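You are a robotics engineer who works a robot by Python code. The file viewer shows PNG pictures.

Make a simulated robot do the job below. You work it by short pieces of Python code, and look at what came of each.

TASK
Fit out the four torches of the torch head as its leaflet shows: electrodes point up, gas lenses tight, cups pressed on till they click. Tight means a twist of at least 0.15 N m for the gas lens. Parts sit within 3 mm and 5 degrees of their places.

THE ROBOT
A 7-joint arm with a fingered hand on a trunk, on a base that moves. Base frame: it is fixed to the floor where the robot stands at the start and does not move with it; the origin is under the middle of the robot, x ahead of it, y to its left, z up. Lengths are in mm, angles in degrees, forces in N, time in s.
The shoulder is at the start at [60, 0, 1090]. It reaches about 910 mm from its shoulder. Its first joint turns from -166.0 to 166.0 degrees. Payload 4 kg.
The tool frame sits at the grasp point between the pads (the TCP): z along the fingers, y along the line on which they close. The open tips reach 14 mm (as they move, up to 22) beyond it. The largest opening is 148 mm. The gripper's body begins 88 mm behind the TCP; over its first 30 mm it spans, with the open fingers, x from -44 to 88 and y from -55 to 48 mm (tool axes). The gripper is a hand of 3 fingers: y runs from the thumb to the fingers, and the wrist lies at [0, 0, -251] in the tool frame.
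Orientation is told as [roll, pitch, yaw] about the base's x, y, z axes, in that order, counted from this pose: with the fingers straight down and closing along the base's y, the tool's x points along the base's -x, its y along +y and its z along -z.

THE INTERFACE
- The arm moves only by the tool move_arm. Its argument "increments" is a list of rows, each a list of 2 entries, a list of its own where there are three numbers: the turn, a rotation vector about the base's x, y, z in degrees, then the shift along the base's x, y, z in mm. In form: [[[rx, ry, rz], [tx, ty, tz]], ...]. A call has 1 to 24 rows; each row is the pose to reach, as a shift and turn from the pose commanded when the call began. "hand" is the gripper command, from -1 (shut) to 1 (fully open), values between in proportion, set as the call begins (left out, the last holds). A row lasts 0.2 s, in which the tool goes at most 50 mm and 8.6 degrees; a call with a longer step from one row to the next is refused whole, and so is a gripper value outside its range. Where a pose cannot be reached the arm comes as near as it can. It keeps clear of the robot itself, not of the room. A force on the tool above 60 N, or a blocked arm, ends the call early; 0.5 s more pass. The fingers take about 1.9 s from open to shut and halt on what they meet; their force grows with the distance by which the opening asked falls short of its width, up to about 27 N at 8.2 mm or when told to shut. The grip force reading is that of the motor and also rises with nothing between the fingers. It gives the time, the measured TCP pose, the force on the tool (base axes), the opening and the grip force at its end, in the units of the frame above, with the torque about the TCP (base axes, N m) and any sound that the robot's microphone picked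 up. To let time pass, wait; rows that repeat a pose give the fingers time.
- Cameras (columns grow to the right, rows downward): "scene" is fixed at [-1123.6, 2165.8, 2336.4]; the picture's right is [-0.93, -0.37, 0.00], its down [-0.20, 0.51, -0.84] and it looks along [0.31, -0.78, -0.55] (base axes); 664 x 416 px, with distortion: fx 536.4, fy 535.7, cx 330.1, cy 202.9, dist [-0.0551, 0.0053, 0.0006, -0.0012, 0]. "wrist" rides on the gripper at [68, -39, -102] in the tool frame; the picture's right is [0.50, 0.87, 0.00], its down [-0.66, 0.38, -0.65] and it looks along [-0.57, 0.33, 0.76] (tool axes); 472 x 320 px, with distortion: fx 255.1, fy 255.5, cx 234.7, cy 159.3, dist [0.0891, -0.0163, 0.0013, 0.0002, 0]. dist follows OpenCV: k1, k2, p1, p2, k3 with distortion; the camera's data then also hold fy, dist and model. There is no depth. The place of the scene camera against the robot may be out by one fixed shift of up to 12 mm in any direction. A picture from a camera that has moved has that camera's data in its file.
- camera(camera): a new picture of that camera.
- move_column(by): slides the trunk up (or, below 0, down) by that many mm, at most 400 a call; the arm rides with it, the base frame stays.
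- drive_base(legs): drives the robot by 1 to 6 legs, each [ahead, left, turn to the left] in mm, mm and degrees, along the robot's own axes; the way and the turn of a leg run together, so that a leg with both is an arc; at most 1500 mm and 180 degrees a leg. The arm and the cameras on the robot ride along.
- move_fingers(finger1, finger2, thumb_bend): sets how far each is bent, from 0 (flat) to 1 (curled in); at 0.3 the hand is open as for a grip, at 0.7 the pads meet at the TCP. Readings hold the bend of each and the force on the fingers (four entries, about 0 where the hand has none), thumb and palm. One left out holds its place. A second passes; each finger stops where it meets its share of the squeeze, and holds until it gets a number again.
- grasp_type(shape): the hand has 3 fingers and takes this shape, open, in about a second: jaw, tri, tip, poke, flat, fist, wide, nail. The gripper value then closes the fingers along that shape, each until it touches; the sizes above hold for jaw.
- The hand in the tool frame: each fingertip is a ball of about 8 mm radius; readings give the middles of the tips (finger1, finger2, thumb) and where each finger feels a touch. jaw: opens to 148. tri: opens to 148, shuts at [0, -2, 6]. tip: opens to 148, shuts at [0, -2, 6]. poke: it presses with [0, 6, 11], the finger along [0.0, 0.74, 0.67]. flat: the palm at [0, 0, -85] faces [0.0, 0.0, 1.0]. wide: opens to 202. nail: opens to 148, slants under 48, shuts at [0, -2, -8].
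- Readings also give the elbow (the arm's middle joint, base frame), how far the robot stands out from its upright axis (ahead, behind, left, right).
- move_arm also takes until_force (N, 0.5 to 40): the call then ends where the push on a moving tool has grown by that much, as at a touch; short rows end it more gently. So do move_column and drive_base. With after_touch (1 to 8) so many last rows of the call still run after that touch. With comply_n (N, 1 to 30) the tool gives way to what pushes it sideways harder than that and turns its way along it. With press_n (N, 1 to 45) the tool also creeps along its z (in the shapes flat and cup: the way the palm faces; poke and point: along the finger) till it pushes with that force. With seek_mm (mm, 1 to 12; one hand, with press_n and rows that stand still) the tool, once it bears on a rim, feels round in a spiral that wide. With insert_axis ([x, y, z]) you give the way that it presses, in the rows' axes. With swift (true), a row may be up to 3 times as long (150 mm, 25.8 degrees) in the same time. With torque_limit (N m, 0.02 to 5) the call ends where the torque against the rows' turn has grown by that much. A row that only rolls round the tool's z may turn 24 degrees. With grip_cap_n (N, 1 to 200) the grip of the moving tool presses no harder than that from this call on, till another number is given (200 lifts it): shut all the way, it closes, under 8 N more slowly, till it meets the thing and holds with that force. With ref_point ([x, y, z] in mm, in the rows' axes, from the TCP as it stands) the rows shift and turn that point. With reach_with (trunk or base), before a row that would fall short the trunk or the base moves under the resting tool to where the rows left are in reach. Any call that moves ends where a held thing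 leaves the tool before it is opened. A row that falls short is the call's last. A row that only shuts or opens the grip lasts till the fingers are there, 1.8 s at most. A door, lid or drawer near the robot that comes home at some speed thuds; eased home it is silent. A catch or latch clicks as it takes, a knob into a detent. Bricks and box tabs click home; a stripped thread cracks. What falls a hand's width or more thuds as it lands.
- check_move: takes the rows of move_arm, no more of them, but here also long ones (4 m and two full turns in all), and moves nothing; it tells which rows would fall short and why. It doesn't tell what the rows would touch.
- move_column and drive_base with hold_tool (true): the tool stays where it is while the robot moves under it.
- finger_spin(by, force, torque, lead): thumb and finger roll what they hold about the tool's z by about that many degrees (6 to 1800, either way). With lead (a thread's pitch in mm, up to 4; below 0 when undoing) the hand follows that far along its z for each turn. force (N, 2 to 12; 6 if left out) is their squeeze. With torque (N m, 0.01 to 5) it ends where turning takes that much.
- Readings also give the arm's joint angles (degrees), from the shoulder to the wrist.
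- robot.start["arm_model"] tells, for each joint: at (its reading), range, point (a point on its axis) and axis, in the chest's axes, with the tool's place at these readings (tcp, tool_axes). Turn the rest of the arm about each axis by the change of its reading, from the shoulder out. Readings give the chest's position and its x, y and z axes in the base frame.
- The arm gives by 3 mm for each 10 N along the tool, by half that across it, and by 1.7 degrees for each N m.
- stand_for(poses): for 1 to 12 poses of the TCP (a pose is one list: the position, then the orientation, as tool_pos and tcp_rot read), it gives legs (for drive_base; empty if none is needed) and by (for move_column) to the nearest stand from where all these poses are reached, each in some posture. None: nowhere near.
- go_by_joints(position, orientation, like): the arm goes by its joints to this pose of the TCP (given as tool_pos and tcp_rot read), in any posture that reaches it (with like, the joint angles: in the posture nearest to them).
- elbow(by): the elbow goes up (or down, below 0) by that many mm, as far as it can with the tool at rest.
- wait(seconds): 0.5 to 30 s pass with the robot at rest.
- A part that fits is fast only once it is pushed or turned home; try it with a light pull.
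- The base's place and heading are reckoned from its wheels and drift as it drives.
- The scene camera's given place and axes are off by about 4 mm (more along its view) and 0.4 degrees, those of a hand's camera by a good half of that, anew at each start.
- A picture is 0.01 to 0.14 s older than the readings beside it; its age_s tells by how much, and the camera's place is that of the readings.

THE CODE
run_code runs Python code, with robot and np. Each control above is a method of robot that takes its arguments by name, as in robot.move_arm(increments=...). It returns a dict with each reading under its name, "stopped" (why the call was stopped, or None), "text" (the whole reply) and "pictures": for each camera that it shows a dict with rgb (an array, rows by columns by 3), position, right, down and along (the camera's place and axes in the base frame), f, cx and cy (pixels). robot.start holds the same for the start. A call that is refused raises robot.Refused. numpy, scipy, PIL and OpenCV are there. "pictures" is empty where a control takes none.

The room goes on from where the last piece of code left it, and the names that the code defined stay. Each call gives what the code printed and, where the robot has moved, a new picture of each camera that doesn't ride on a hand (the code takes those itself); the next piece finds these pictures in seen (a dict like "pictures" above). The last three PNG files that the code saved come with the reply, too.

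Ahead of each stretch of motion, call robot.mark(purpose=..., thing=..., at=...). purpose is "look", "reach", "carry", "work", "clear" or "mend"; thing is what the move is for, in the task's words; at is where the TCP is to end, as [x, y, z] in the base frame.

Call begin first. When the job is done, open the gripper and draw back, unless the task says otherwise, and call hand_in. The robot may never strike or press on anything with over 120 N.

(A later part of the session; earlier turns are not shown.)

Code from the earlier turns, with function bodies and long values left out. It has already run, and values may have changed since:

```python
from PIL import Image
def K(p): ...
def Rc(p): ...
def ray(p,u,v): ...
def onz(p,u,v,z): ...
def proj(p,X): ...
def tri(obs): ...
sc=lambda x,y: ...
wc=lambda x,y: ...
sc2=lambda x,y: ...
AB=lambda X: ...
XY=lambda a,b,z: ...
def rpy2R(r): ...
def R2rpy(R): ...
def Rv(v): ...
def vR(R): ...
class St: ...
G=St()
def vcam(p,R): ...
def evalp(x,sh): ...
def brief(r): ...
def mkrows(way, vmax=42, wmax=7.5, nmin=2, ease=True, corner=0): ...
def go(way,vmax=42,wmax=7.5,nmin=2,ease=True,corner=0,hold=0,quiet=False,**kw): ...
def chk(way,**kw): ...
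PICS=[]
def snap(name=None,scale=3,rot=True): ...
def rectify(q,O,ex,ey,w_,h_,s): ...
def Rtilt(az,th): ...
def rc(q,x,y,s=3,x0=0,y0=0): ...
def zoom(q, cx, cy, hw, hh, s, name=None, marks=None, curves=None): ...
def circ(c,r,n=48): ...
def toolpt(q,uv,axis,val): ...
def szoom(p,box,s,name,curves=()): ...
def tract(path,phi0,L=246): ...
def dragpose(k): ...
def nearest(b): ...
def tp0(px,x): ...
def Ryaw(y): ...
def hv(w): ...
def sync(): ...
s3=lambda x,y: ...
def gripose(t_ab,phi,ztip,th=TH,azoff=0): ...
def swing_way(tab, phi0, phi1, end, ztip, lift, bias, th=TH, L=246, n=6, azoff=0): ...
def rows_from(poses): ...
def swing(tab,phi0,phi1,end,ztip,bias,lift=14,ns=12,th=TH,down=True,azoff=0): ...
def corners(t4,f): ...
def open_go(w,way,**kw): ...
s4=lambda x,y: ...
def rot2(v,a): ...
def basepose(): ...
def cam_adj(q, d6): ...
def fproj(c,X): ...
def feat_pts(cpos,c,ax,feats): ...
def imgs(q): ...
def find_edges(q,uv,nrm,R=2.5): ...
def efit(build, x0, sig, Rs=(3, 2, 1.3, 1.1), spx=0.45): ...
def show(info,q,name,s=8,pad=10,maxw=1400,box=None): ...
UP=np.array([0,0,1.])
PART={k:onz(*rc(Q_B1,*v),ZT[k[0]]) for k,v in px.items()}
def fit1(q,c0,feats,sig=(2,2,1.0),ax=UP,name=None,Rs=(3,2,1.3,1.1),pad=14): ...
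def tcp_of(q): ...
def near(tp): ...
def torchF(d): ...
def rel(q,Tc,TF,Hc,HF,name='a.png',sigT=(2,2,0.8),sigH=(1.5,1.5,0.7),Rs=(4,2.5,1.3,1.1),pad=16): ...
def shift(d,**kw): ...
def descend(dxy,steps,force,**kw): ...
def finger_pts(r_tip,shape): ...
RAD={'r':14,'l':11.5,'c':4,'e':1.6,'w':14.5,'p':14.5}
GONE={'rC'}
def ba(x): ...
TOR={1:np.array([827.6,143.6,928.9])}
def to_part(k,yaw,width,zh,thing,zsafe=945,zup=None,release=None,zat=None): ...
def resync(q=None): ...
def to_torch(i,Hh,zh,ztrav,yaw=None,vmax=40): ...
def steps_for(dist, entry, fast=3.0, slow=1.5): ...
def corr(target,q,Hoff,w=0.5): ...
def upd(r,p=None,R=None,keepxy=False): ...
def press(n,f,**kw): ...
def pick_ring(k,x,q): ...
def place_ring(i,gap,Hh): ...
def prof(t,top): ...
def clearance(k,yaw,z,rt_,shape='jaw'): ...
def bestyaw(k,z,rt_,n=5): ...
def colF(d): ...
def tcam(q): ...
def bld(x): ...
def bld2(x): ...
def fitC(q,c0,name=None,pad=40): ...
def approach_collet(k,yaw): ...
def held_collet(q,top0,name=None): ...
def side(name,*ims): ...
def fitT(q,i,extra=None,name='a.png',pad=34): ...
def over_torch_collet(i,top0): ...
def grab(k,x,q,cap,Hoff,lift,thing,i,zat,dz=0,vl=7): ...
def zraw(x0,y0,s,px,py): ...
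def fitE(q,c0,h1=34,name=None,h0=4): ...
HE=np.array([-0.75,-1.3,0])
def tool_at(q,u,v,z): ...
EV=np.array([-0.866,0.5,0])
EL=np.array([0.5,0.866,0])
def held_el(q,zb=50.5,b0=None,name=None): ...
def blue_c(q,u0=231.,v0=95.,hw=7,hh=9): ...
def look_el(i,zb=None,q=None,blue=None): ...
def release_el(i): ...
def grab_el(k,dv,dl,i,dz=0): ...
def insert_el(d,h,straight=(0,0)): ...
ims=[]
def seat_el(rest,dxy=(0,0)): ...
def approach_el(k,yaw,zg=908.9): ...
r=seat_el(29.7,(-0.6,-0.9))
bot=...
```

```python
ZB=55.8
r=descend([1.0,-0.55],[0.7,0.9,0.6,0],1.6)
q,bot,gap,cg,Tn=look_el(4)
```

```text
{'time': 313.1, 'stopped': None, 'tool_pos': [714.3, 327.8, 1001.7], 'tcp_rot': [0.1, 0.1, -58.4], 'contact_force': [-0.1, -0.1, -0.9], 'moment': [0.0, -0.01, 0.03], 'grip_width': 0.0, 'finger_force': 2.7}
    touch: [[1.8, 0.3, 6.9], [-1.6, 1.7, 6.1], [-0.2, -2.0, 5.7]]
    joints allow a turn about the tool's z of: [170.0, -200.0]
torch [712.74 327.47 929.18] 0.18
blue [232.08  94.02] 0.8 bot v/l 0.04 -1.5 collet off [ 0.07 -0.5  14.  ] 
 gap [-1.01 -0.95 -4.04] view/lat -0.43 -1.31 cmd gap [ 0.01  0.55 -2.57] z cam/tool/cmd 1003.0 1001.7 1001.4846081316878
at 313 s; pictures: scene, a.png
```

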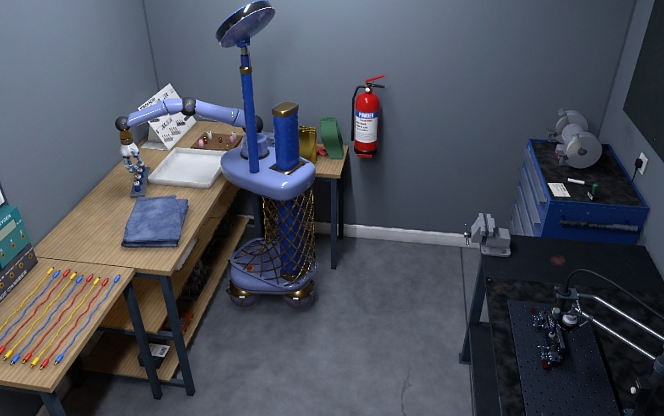

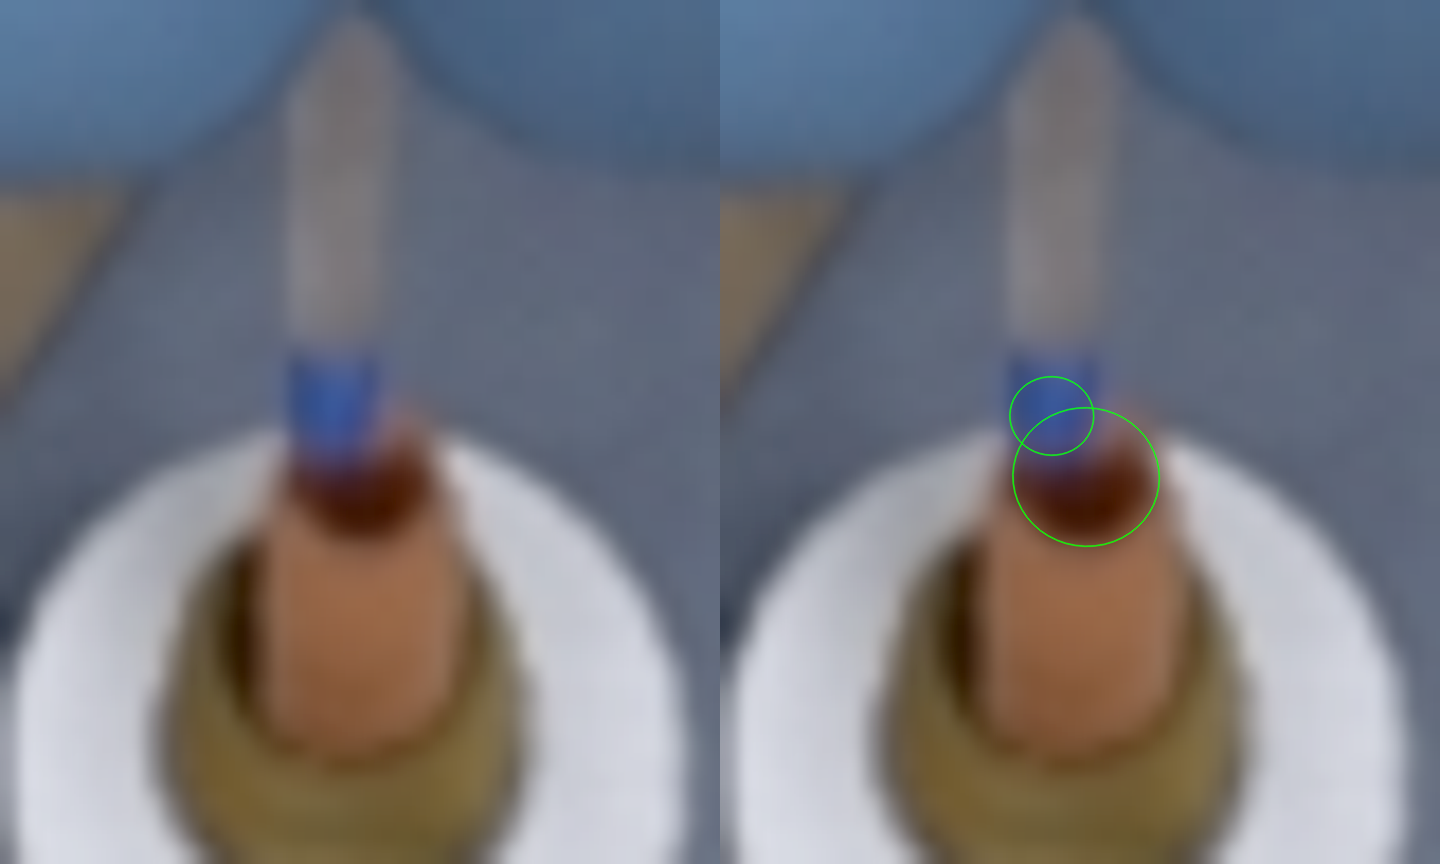

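```python
r=descend([-1.15,-0.95],[0.3,0.7,0.7,0.7,0.4],1.6)
q,bot,gap,cg,Tn=look_el(4)
if not r['stopped'] and np.linalg.norm(gap[:2])<0.75:
    r=descend(gap[:2]*0.8,[0.4,0.6,0.6,0.6,0.7,0.8,1.0,1.2,1.4],1.8)
    q,bot,gap,cg,Tn=look_el(4,blue=(232.1,94.0))
```

```text
{'time': 314.3, 'stopped': None, 'tool_pos': [713.7, 328.0, 999.4], 'tcp_rot': [0.1, 0.1, -58.4], 'contact_force': [0.1, 0.2, -0.8], 'moment': [0.0, -0.03, -0.01], 'grip_width': 0.0, 'finger_force': 3.4}
    touch: [[1.1, 0.1, 6.4], [-0.9, 1.3, 6.0], [-0.5, -2.1, 6.2]]
    joints allow a turn about the tool's z of: [170.0, -200.0]
torch [712.23 327.33 929.21] 0.15
blue [231.9  94. ] 0.82 bot v/l 0.02 -1.62 collet off [-0.17 -0.15 14.  ] 
 gap [ 0.93 -1.22 -1.07] view/lat 1.39 -0.63 cmd gap [1.23 1.6  0.23] z cam/tool/cmd 1000.1 999.4 998.6846081316878
at 314 s; pictures: scene, a.png
```

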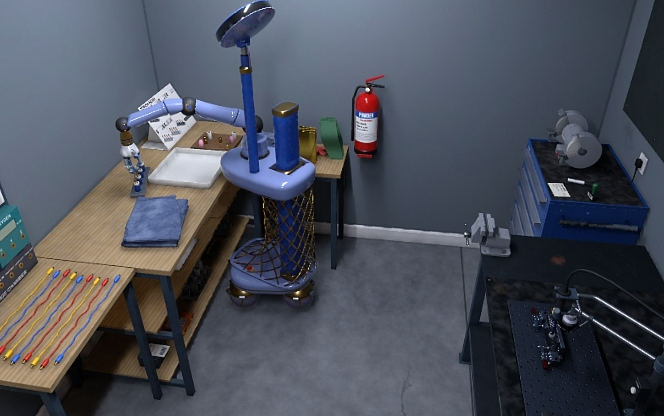

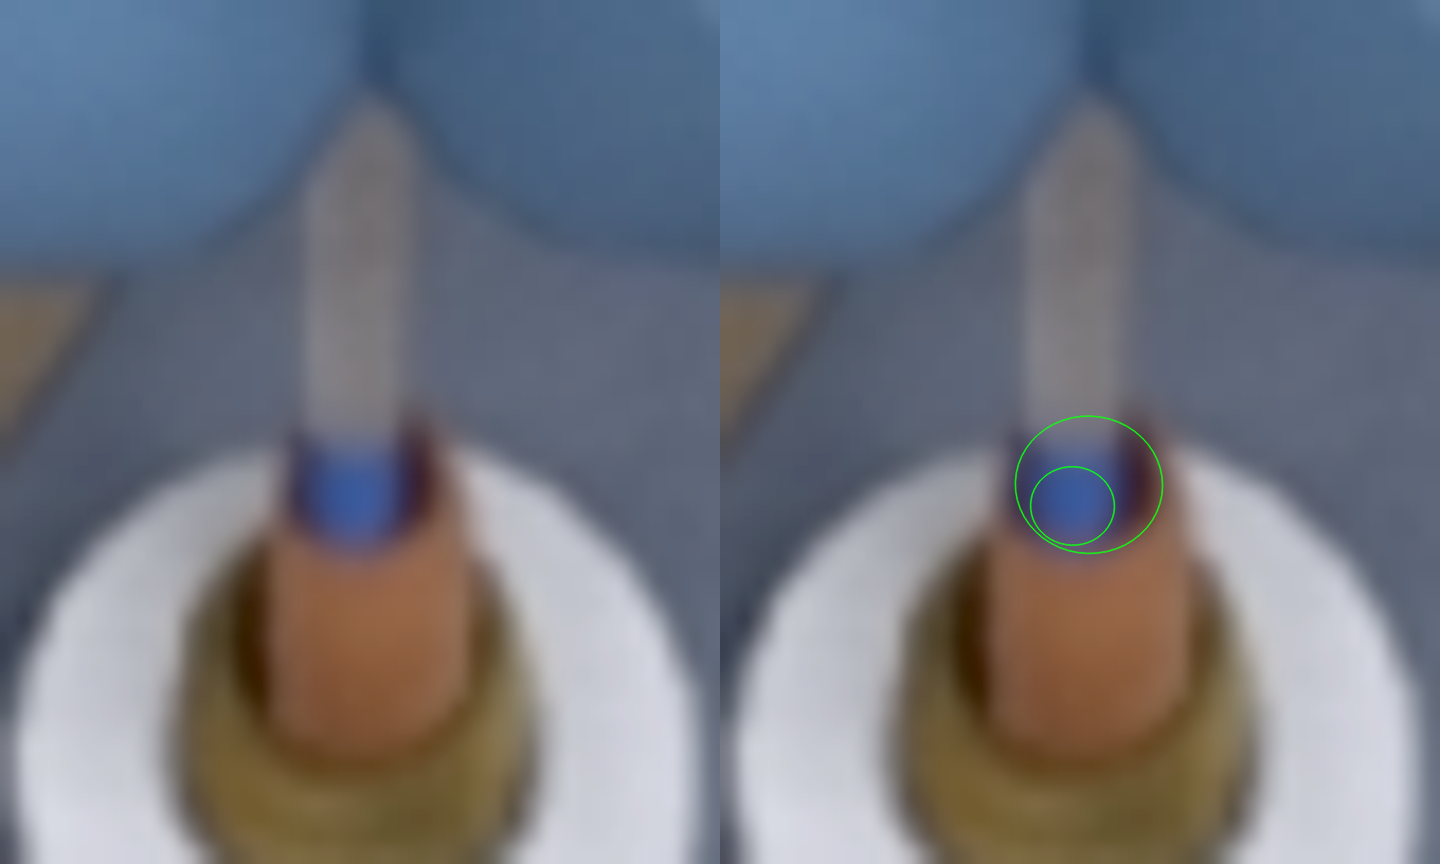

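```python
r=descend([0.6,-0.8],[0,0,0.4,0.5,0.5,0.6,0.6,0.7,0.8,1.0,1.2,1.3],1.8)
q,bot,gap,cg,Tn=look_el(4,blue=(232.0,94.0))
```

```text
{'time': 317.0, 'stopped': None, 'tool_pos': [712.4, 327.8, 992.1], 'tcp_rot': [0.1, 0.1, -58.4], 'contact_force': [0.6, 0.8, -0.2], 'moment': [0.01, -0.04, 0.01], 'grip_width': 0.0, 'finger_force': 3.2}
    touch: [[1.1, -0.8, 5.9], [-0.9, 1.0, 5.8], [0.3, -2.3, 5.8]]
    joints allow a turn about the tool's z of: [170.0, -200.0]
torch [712.74 325.77 929.15] 0.19
blue (232.0, 94.0) 1 bot v/l 0.03 -1.55 collet off [-0.52  0.39 13.99] 
 gap [0.42 0.06 6.21] view/lat 0.34 0.26 cmd gap [0.59 2.34 7.83] z cam/tool/cmd 992.7 992.1 991.0846081316878
at 317 s; pictures: scene, a.png
```

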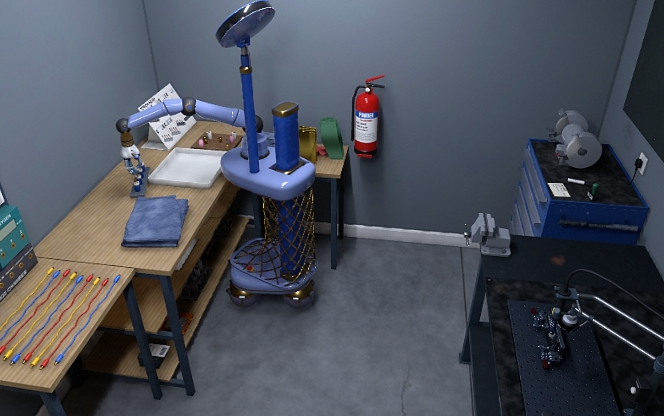

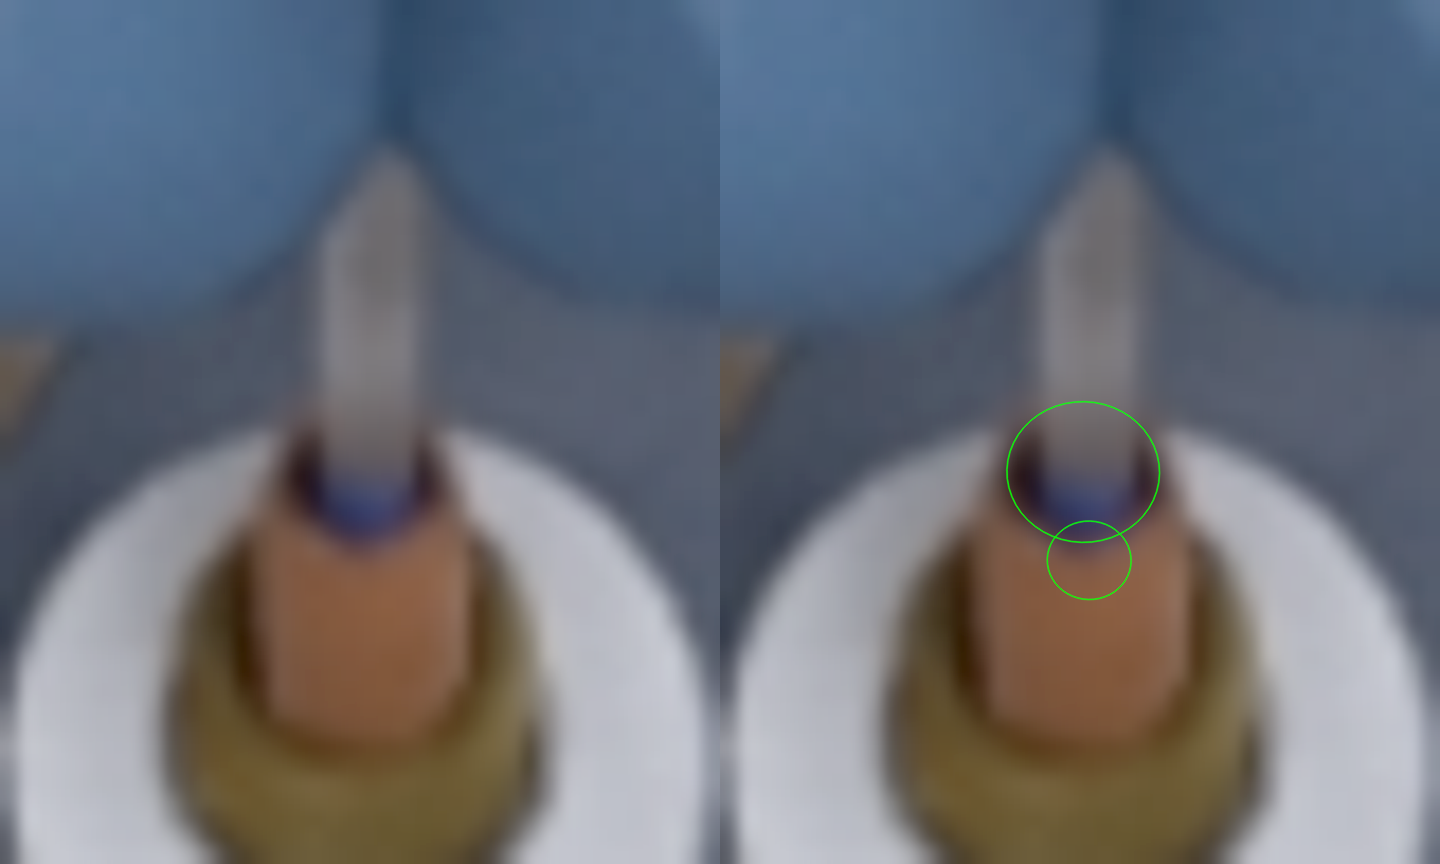

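```python
r=seat_el(30,(0.3,0.6))
if r['stopped'] and 959<G.mp[2]<965:
    a0=release_el(4); Image.fromarray(a0).save('b.png')
print(RAD)
for k in ('l1','l2','l3','l4'):
    print(PART[k]); bestyaw(k,896,(23.5,18.5),6)
```

```text
{'time': 320.4, 'stopped': "stopped in row 14: the force on the tool changed by as much as was asked; the commanded pose now lies on the row's line, as far along as the tool got", 'tool_pos': [713.3, 328.2, 961.2], 'tcp_rot': [0.1, 0.1, -58.4], 'contact_force': [0.1, 0.0, 1.9], 'moment': [-0.02, -0.03, 0.01], 'grip_width': 0.0, 'finger_force': 2.6}
    touch: [[0.4, 1.0, 5.6], [-1.8, 0.2, 6.2], [-0.2, -2.1, 5.8]]
    joints allow a turn about the tool's z of: [170.0, -200.0]
    stopped in row 14: the force on the tool changed by as much as was asked; the commanded pose now lies on the row's line, as far along as the tool got
[713.54 327.01 961.2 ] [713.43 328.87 962.44]
{'r': 14, 'l': 11.5, 'c': 4, 'e': 1.6, 'w': 14.5, 'p': 14.5}
[ 710.17 -308.6   896.53]
l1 [(8.8, -75, 'l2'), (8.1, -78, 'w1'), (7.7, -72, 'l2'), (6.9, -81, 'w1'), (6.5, -69, 'l2'), (5.5, -84, 'w1')]
[ 686.49 -281.44  896.53]
l2 [(8.5, -135, 'p1'), (7.7, -132, 'l1'), (7.1, -138, 'p1'), (6.5, -129, 'l1'), (5.7, -21, 'p1'), (5.7, -141, 'p1')]
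[ 612.72 -329.44  896.53]
l3 [(32.2, -132, 'w2'), (32.1, -129, 'l2'), (31.5, -126, 'l2'), (31.0, -123, 'l2'), (30.8, -120, 'l2'), (30.7, -117, 'l2')]
[ 526.78 -268.86  896.53]
l4 [(49.6, -42, 'l3'), (49.3, -39, 'p2'), (48.2, -45, 'l3'), (47.6, -36, 'p2'), (47.1, -48, 'l3'), (46.0, -51, 'l3')]
at 322 s; pictures: scene, b.png
```

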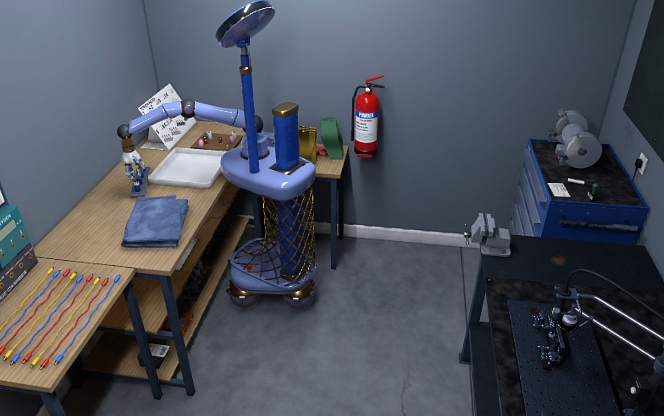

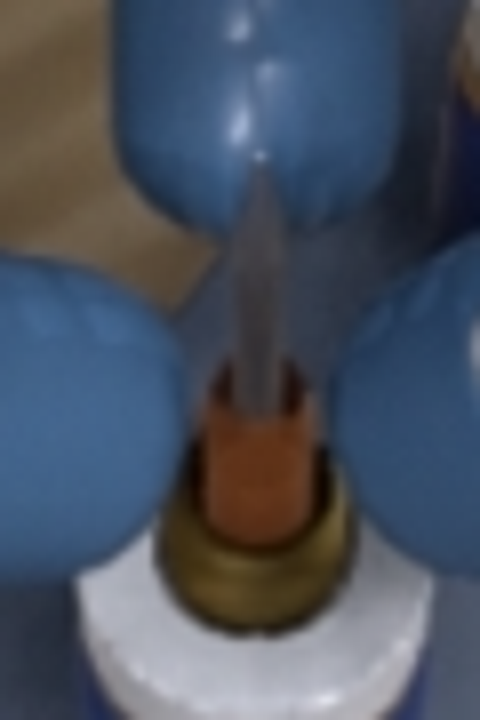

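```python
print(clearance('l3',-58.5,896,(25,18.5)),clearance('l4',-58.5,896,(25,18.5)))
q=to_part('l4',-58.5,33,918,'gas lens',zsafe=950,zup=1002,zat=895); resync(q)
c=PART['l4']; u=proj(q,c+[0,0,-12])[0]
zoom(q,u[0],u[1],40,45,11,'a.png'); zoom(q,u[0],u[1],40,45,11,'b.png',curves=[circ(c,11.2),circ(c+[0,0,-27],11.2)]);
```

```text
(np.float64(12.7587962803), 'p2') (np.float64(43.81495903575257), 'l3')
{'time': 325.8, 'stopped': None, 'tool_pos': [526.2, -268.1, 920.8], 'tcp_rot': [0.0, 0.4, -58.4], 'contact_force': [1.0, -0.1, 0.8], 'moment': [0.0, -0.04, 0.0], 'grip_width': 32.9, 'finger_force': 0.0}
    joints allow a turn about the tool's z of: [290.0, -170.0]
at 326 s; pictures: scene, a.png, b.png
```

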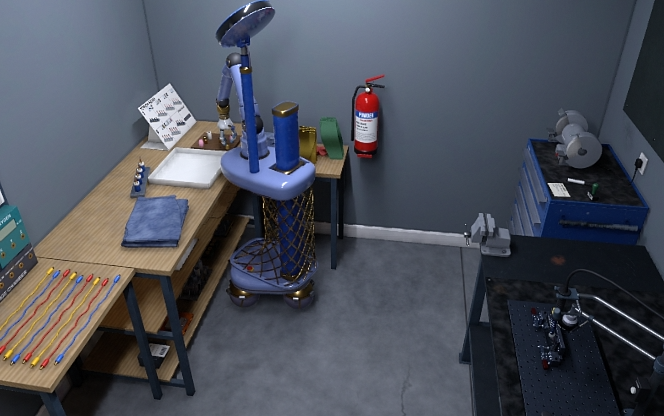

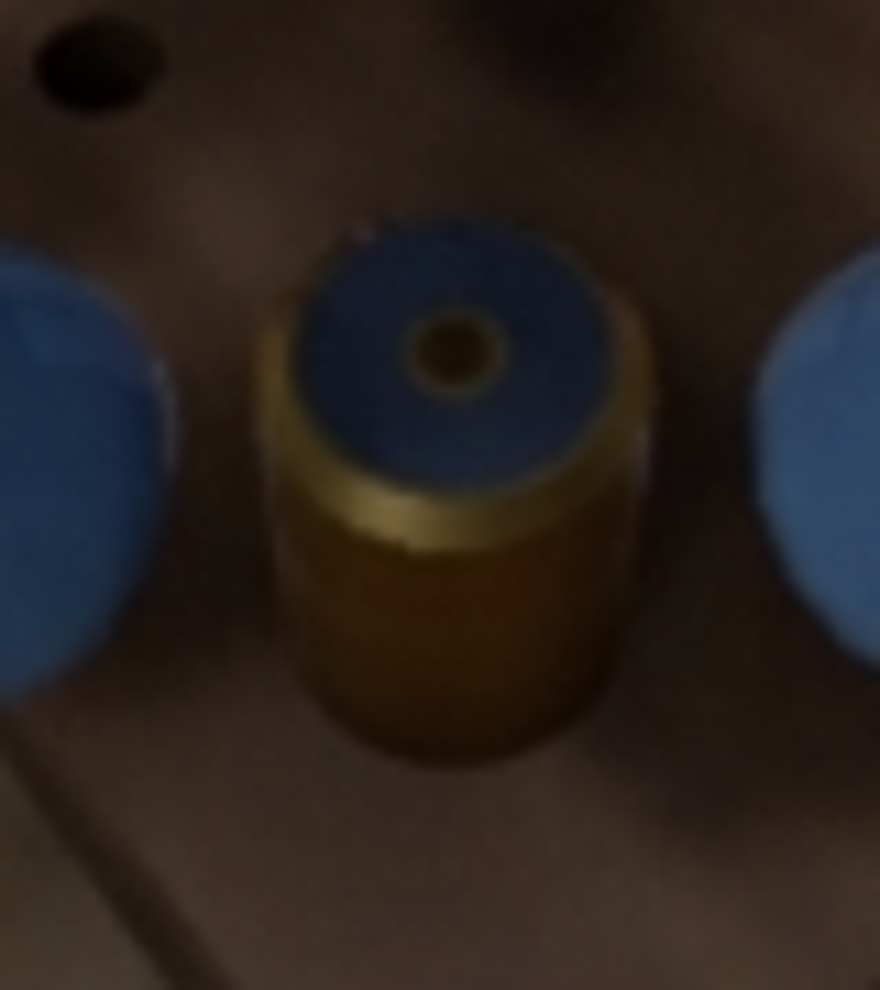

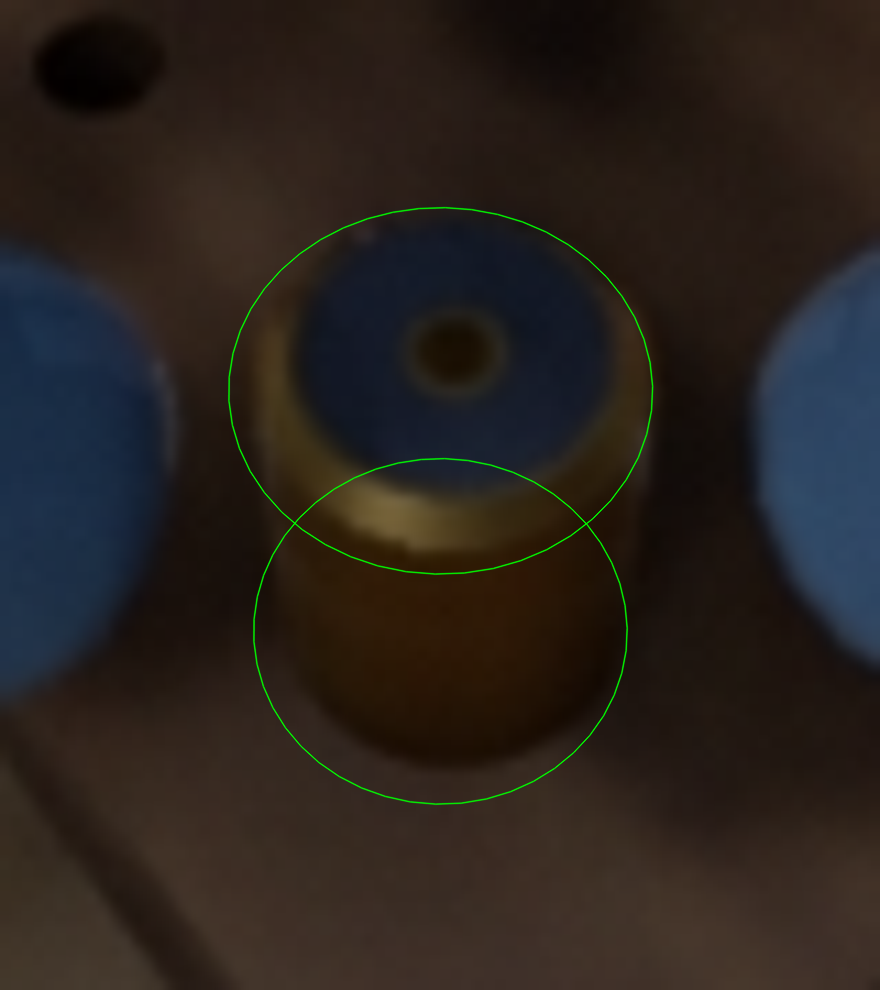

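```python
def bright(q,g=0.55,k=1.0):
    q=dict(q); q.pop('sp',None); q['rgb']=np.clip(255*k*(q['rgb']/255.)**g,0,255).astype(np.uint8); return q
def LF(rm,rb,H,hc=2.0): return [('c',rm,H,0,345,24),('c',rb,H-hc,-70,70,10),('s',rb,3,H-4,8),('c',rb-0.3,0,-60,60,14)]
old=[p for p in PICS if abs(p['tp'][0]-593)<3 and abs(p['tp'][1]+364)<3]
for qq,k in [(q,'l4')]+[(o,'l3') for o in old]:
    qb=bright(qq); b=lambda x:[(qb,qb,np.r_[x[:2],869.5],UP,LF(*x[2:]))]
    x,_,_=efit(b,np.r_[PART[k][:2],8.5,10.6,27.5],(2,2,.5,.5,1.5),Rs=(5,3.5,2.5))
    x,sd_,inf=efit(b,x,(2,2,.5,.5,1.5),Rs=(1.6,1.2)); print(x,sd_,inf['rms'],qq['tp'])
    ims.append(show(inf,qb,None,s=7))
side('a.png',*ims[-3:])
```

```text
[ 527.66 -270.19    8.56   10.69   27.57] [0.14 0.09 0.08 0.08 0.26] 0.31712528763588244 [ 526.2 -268.1  920.8]
[ 612.79 -327.66    8.49   10.45   29.12] [0.05 0.13 0.06 0.08 0.42] 0.4552839048701447 [ 592.3 -364.2  915.6]
[ 612.21 -327.78    8.69   10.68   28.42] [0.04 0.12 0.06 0.08 0.28] 0.46088035965661034 [ 594.  -364.4  892.8]
at 326 s; pictures: a.png
```

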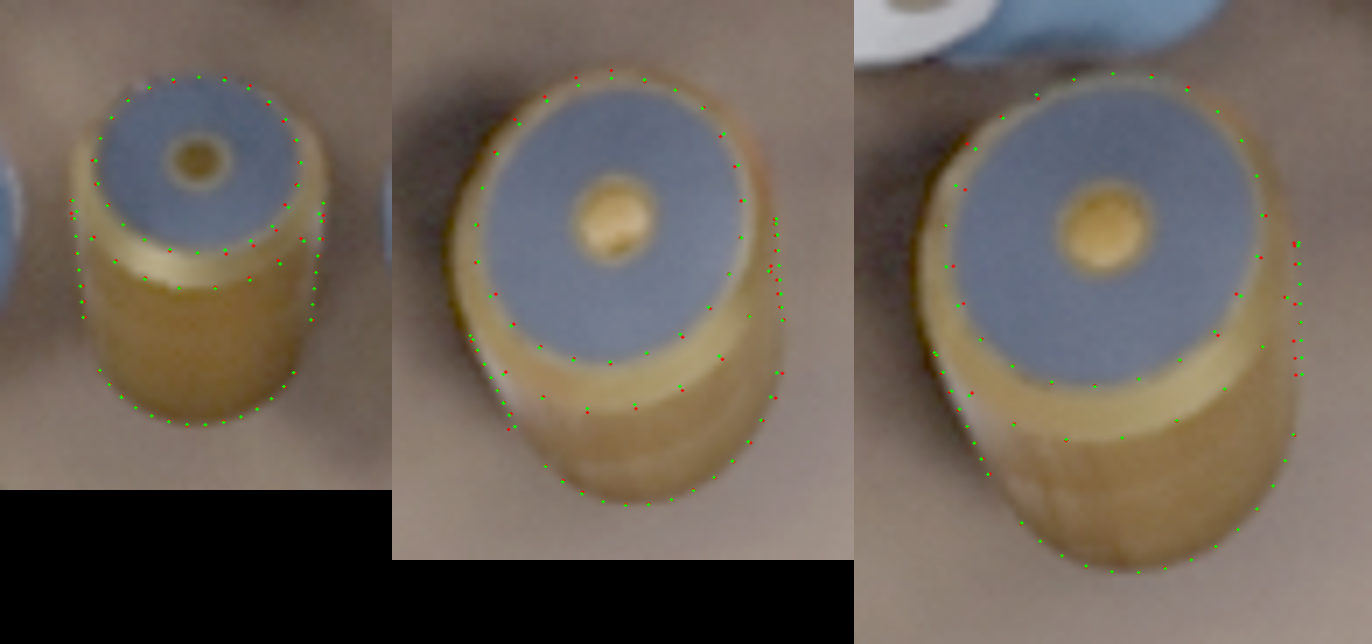

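```python
LH=28.0
LFT=LF(8.5,10.6,LH)
def fitL(q,c0,F=None):
    qb=bright(q); F=F or LFT; b=lambda x:[(qb,qb,x,UP,F)]
    x,_,_=efit(b,np.r_[c0[:2],869.5],(2,2,.4),Rs=(5,3.5,2.5))
    x,sd_,inf=efit(b,x,(1.5,1.5,.4),Rs=(1.6,1.2)); tc,Rq=tcp_of(q); h=Rq.T@(x-tc)
    print('lens',x,round(inf['rms'],2),'view/lat off',round(h@EV,2),round(h@EL+1.5,2),'z',round(h[2],1)); return x,show(inf,qb,None,s=7,pad=26)
def down_on(q,x,zg,w=0.55,v=7):
    d=corr(x,q,HE,w); d[2]=zg-G.p[2]; print(d)
    r=go([(G.p+[d[0],d[1],-6],G.R),(G.p+d,G.R)],vmax=v,until_force=2.5); return snap()
x,a1=fitL(q,[527.7,-270.2]); q=down_on(q,x,894.5); x,a2=fitL(q,x); side('a.png',a1,a2)
```

```text
lens [ 527.52 -270.07  869.53] 0.31 view/lat off 2.78 0.21 z 52.6
[  2.17  -0.63 -26.95]
{'time': 327.5, 'stopped': None, 'tool_pos': [530.1, -269.5, 891.3], 'tcp_rot': [0.0, 0.3, -58.4], 'contact_force': [1.0, 0.2, -0.6], 'moment': [-0.01, -0.03, 0.0], 'grip_width': 32.9, 'finger_force': 0.1}
    joints allow a turn about the tool's z of: [300.0, -170.0]
lens [ 526.32 -268.91  869.53] 0.44 view/lat off -1.29 0.62 z 22.1
at 328 s; pictures: scene, a.png
```

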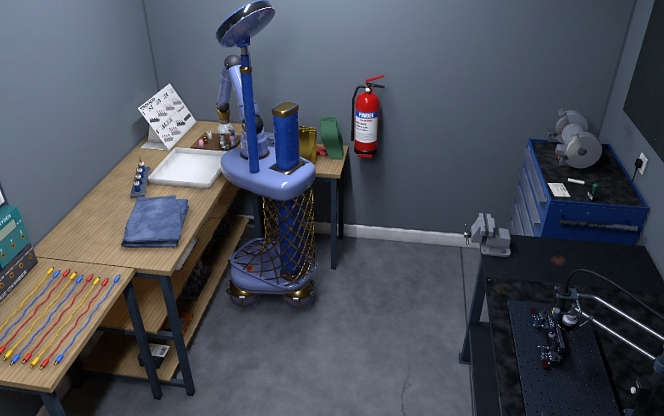

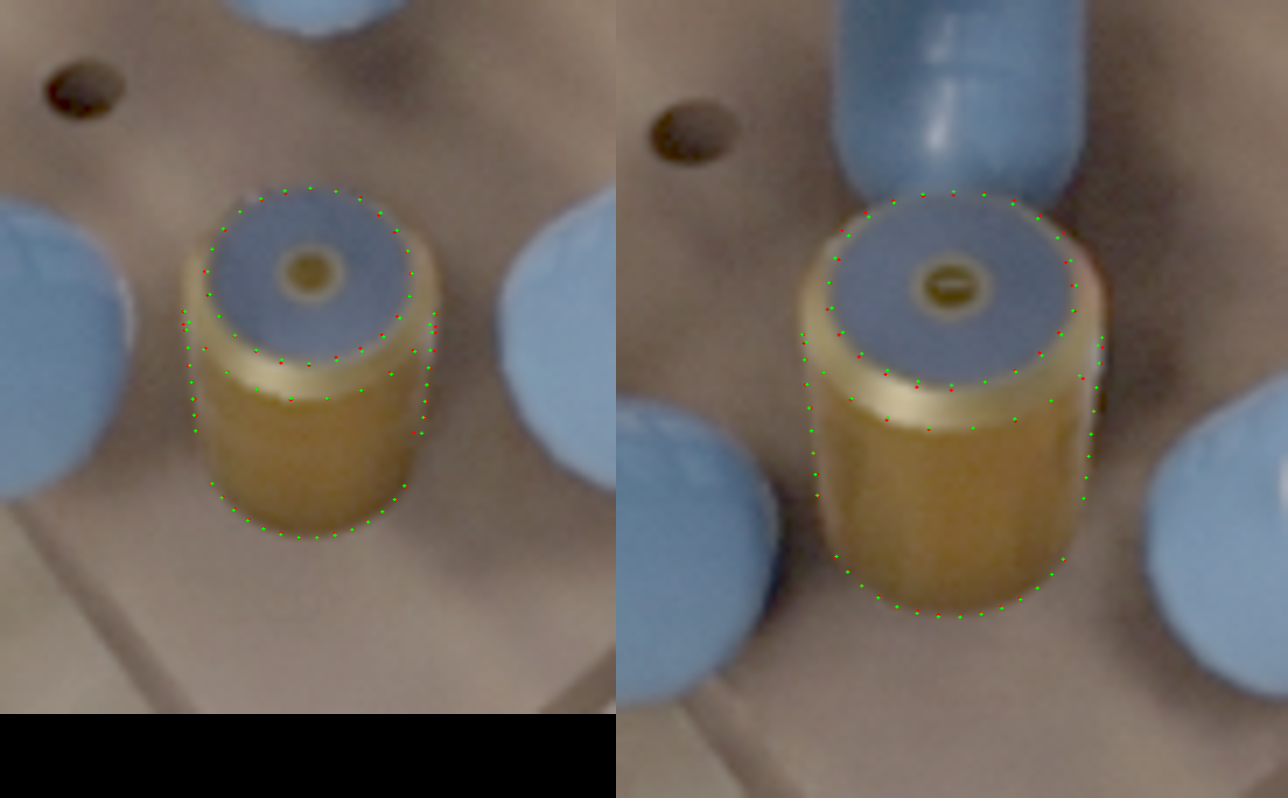

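```python
def held_lens(q,b0,tilt=(0,0),F=None,name=None):
    qb=bright(q); F=F or [('c',8.5,LH,0,345,24),('c',10.6,LH-2,-70,70,10),('s',10.6,19,LH-4,4),('c',10.3,0,-40,40,12)]
    b=lambda x:[(qb,tcam(q),x[:3],np.array([x[3],x[4],-1.]),F)]
    x,_,_=efit(b,np.r_[b0,tilt],(1.5,1.5,.4,.03,.03),Rs=(4,3,2))
    x,sd_,inf=efit(b,x,(1.5,1.5,.4,.03,.03),Rs=(1.5,1.2))
    ax=np.array([x[3],x[4],-1.]); top=x[:3]+LH*ax/np.linalg.norm(ax)
    print('held bot',x[:3],'v/l',round(x[:3]@EV,2),round(x[:3]@EL,2),'tilt v/l',round(np.degrees(ax@EV),1),round(np.degrees(ax@EL),1),round(inf['rms'],2)); return x[:3],top,show(inf,qb,name,s=7,pad=30)
def grab2(k,x,q,cap,thing,i,zat,lift=20,w=0.8,dz=0):
    tc,Rq=tcp_of(q); d=(x-tc-Rq@HE)*[w,w,0]
    if np.linalg.norm(d)<0.4: d*=0
    d[2]=dz
    r=robot.move_arm(increments=[[[0,0,0],d.round(2).tolist()]]*3,hand=-1,grip_cap_n=cap); upd(r,G.p+d,G.R)
    if r['finger_force']<0.6*cap: r=robot.wait(seconds=0.5); upd(r,G.p,G.R)
    brief(r); print(r['finger forces'],r['fingertips']); GONE.add(k)
    q1=snap(); zg=0.5*(tcp_of(q1)[0][2]+G.mp[2]); resync(q1)
    robot.mark(purpose='carry',thing=thing,at=[round(TOR[i][0]),round(TOR[i][1]),zat])
    r=go([(G.p+[0,0,lift],G.R)],vmax=10,quiet=True); print(r['contact_force'],r['grip_width'],r['finger forces'],r['stopped'])
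    return snap(),zg-869.5
q,zb=grab2('l4',x,q,7.5,'gas lens',1,950); print(zb)
bot,top,a1=held_lens(q,np.r_[HE[:2],zb],name='a.png')
```

```text
{'time': 328.6, 'stopped': None, 'tool_pos': [530.1, -268.5, 891.0], 'tcp_rot': [-0.1, 0.1, -58.4], 'contact_force': [-0.7, 0.6, 0.1], 'moment': [0.0, -0.02, -0.01], 'grip_width': 16.4, 'finger_force': 5.6}
    mean force: [-0.37, -0.02, 0.23]
    touch: [[8.1, 4.3, 5.2], [-9.7, 4.4, 6.7], [-0.4, -9.9, 6.3]]
    joints allow a turn about the tool's z of: [300.0, -170.0]
[1.8, 1.5, 0.0, 0.0, 2.0, 0.1] [[13.1, 8.5, 6.7], [-15.0, 9.4, 6.2], [0.5, -15.9, 6.0]]
[-0.1, -0.2, -0.6] 17.1 [4.7, 3.9, 0.1, 0.0, 5.1, 0.0] None
22.433790626917016
held bot [-1.81 -1.22 22.52] v/l 0.95 -1.96 tilt v/l -0.8 0.5 0.39
at 330 s; pictures: scene, a.png
```

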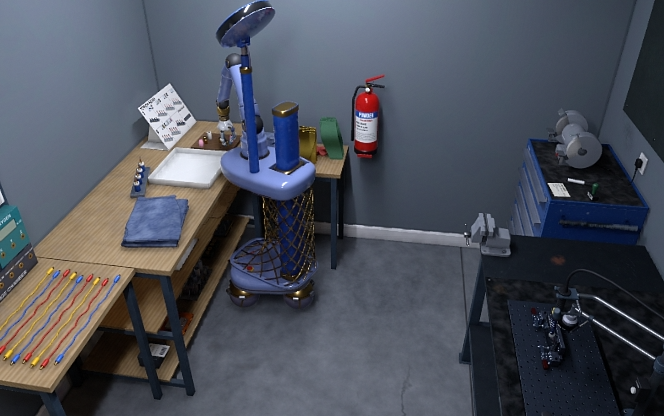

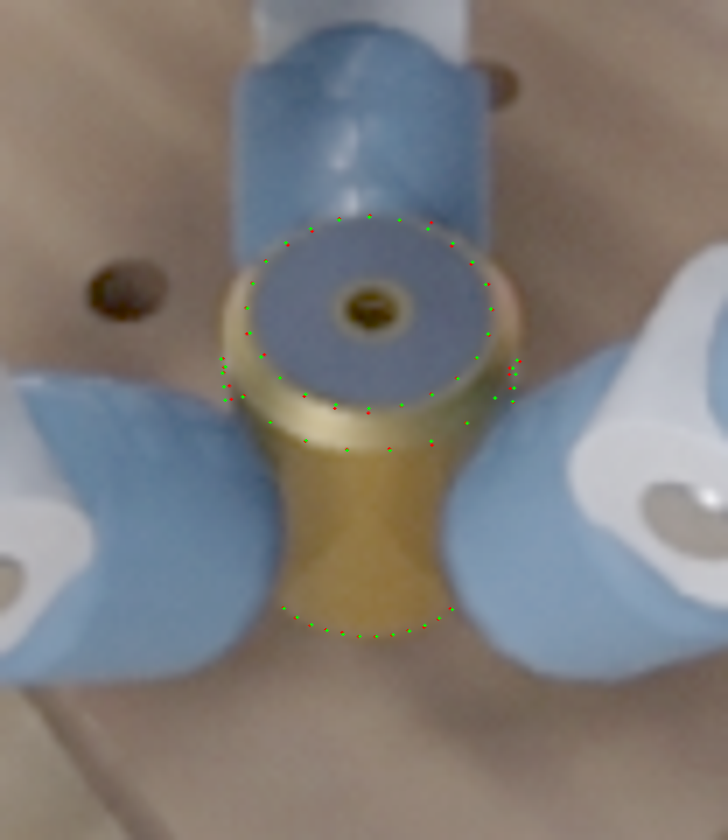

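```python
def look_lens(i,bot,q=None,zl=None):
    q=q or snap(); b,t,a1=held_lens(q,bot); Tn=fitT(q,i,extra=[],name=None,pad=50); side('a.png',a1,G.im)
    tc,Rq=tcp_of(q); gap=Tn-tc-Rq@b; cg=TOR[i]-G.p-G.R@b; gt=Rq.T@gap
    print('gap',gap,'v/l',round(gt@EV,2),round(gt@EL,2),'cmd gap',cg,'z cam/tool/cmd',round(tc[2],1),G.mp[2],G.p[2]); return q,b,gap,cg,Tn
q=to_torch(1,bot,968+bot[2]+5,1006,vmax=40)
q,b_,gap,cg,Tn=look_lens(1,bot,q); zoom(q,233,110,45,70,8,'b.png');
```

```text
{'time': 333.6, 'stopped': None, 'tool_pos': [828.3, 145.3, 992.1], 'tcp_rot': [-0.2, 0.1, -58.4], 'contact_force': [-0.6, 0.4, -1.0], 'moment': [0.02, 0.04, 0.02], 'grip_width': 16.0, 'finger_force': 7.6}
    touch: [[8.1, 3.6, 5.7], [-11.0, 4.0, 6.2], [0.0, -10.0, 5.7]]
    joints allow a turn about the tool's z of: [190.0, -170.0]
[6.2, 5.7, 0.0, 0.1, 7.6, 0.1]
held bot [-2.08 -1.47 22.33] v/l 1.07 -2.32 tilt v/l -0.5 -1.4 0.42
torch [826.64 144.12 929.29] 0.11
gap [ -0.21  -0.85 -41.26] v/l 0.38 -0.8 cmd gap [  0.07   0.37 -44.04] z cam/tool/cmd 992.9 992.1 995.5245027267064
at 334 s; pictures: scene, a.png, b.png
```

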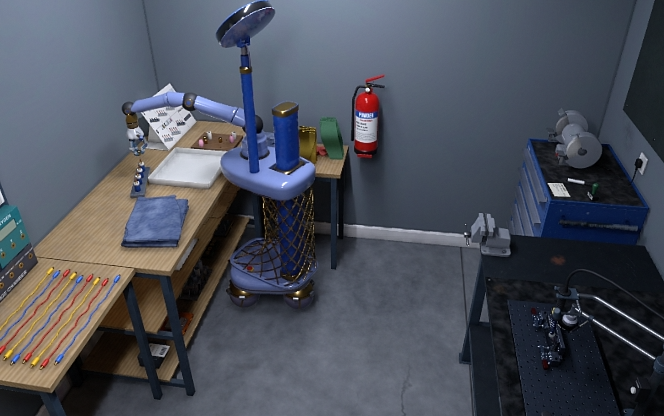

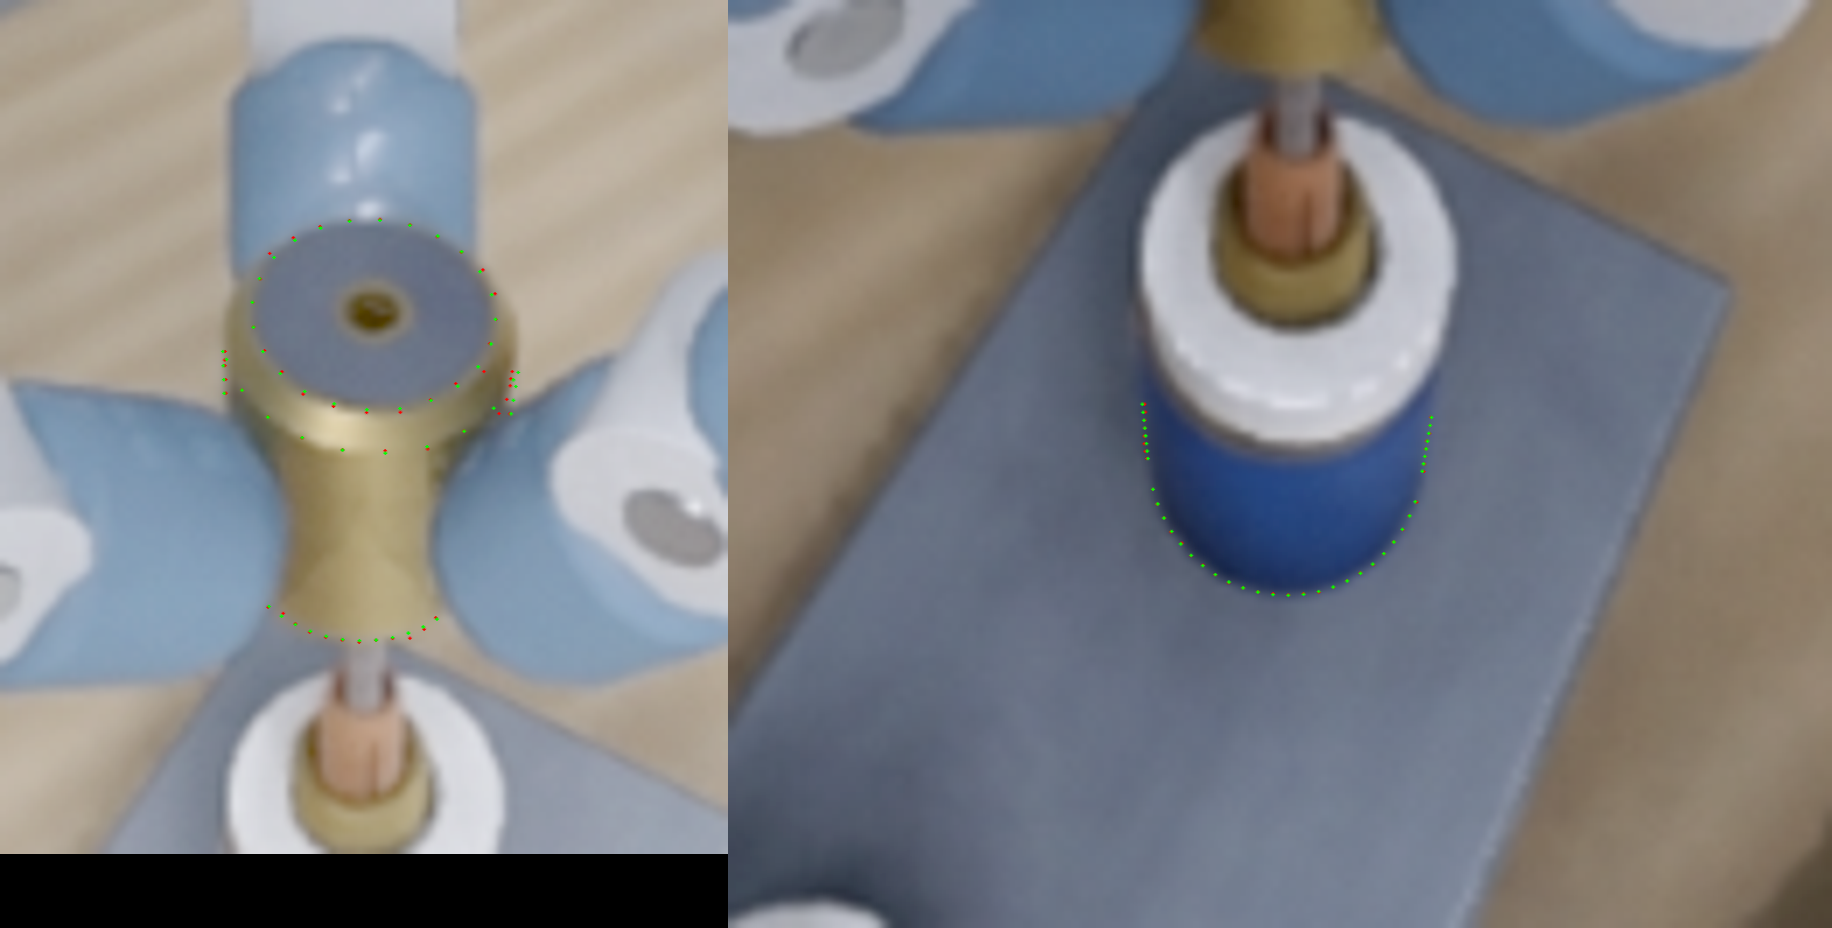

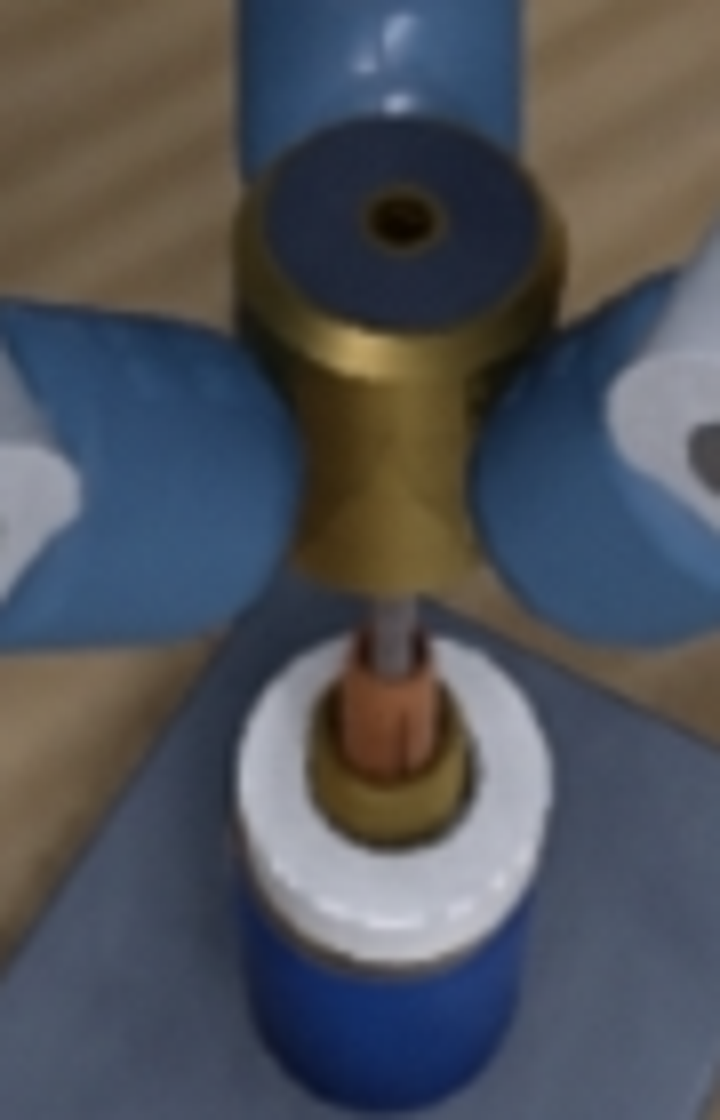

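```python
G.p[2]=992.5
r=descend([-0.1,-0.55],[1.5,3,4,4,3,2,1.6,1.6,1.6,1.6,1.6,1.6,1.8,2,2.5,2.5,1.8],2.5)
q,b_,gap,cg,Tn=look_lens(1,b_); zoom(q,233,120,45,70,8,'b.png');
```

```text
{'time': 337.3, 'stopped': None, 'tool_pos': [829.1, 145.1, 956.9], 'tcp_rot': [-0.1, 0.1, -58.4], 'contact_force': [0.0, -0.5, -0.3], 'moment': [0.0, 0.01, 0.0], 'grip_width': 16.4, 'finger_force': 5.1}
    touch: [[7.9, 4.4, 5.6], [-11.3, 3.9, 5.2], [-0.2, -10.0, 5.5]]
    joints allow a turn about the tool's z of: [190.0, -180.0]
held bot [-2.28 -1.74 22.47] v/l 1.1 -2.65 tilt v/l -0.8 -0.5 0.4
torch [827.52 143.4  928.94] 0.16
gap [ 0.14  0.74 -5.88] v/l -0.22 0.72 cmd gap [ 0.29  1.22 -3.17] z cam/tool/cmd 957.3 956.9 954.8
at 337 s; pictures: scene, a.png, b.png
```

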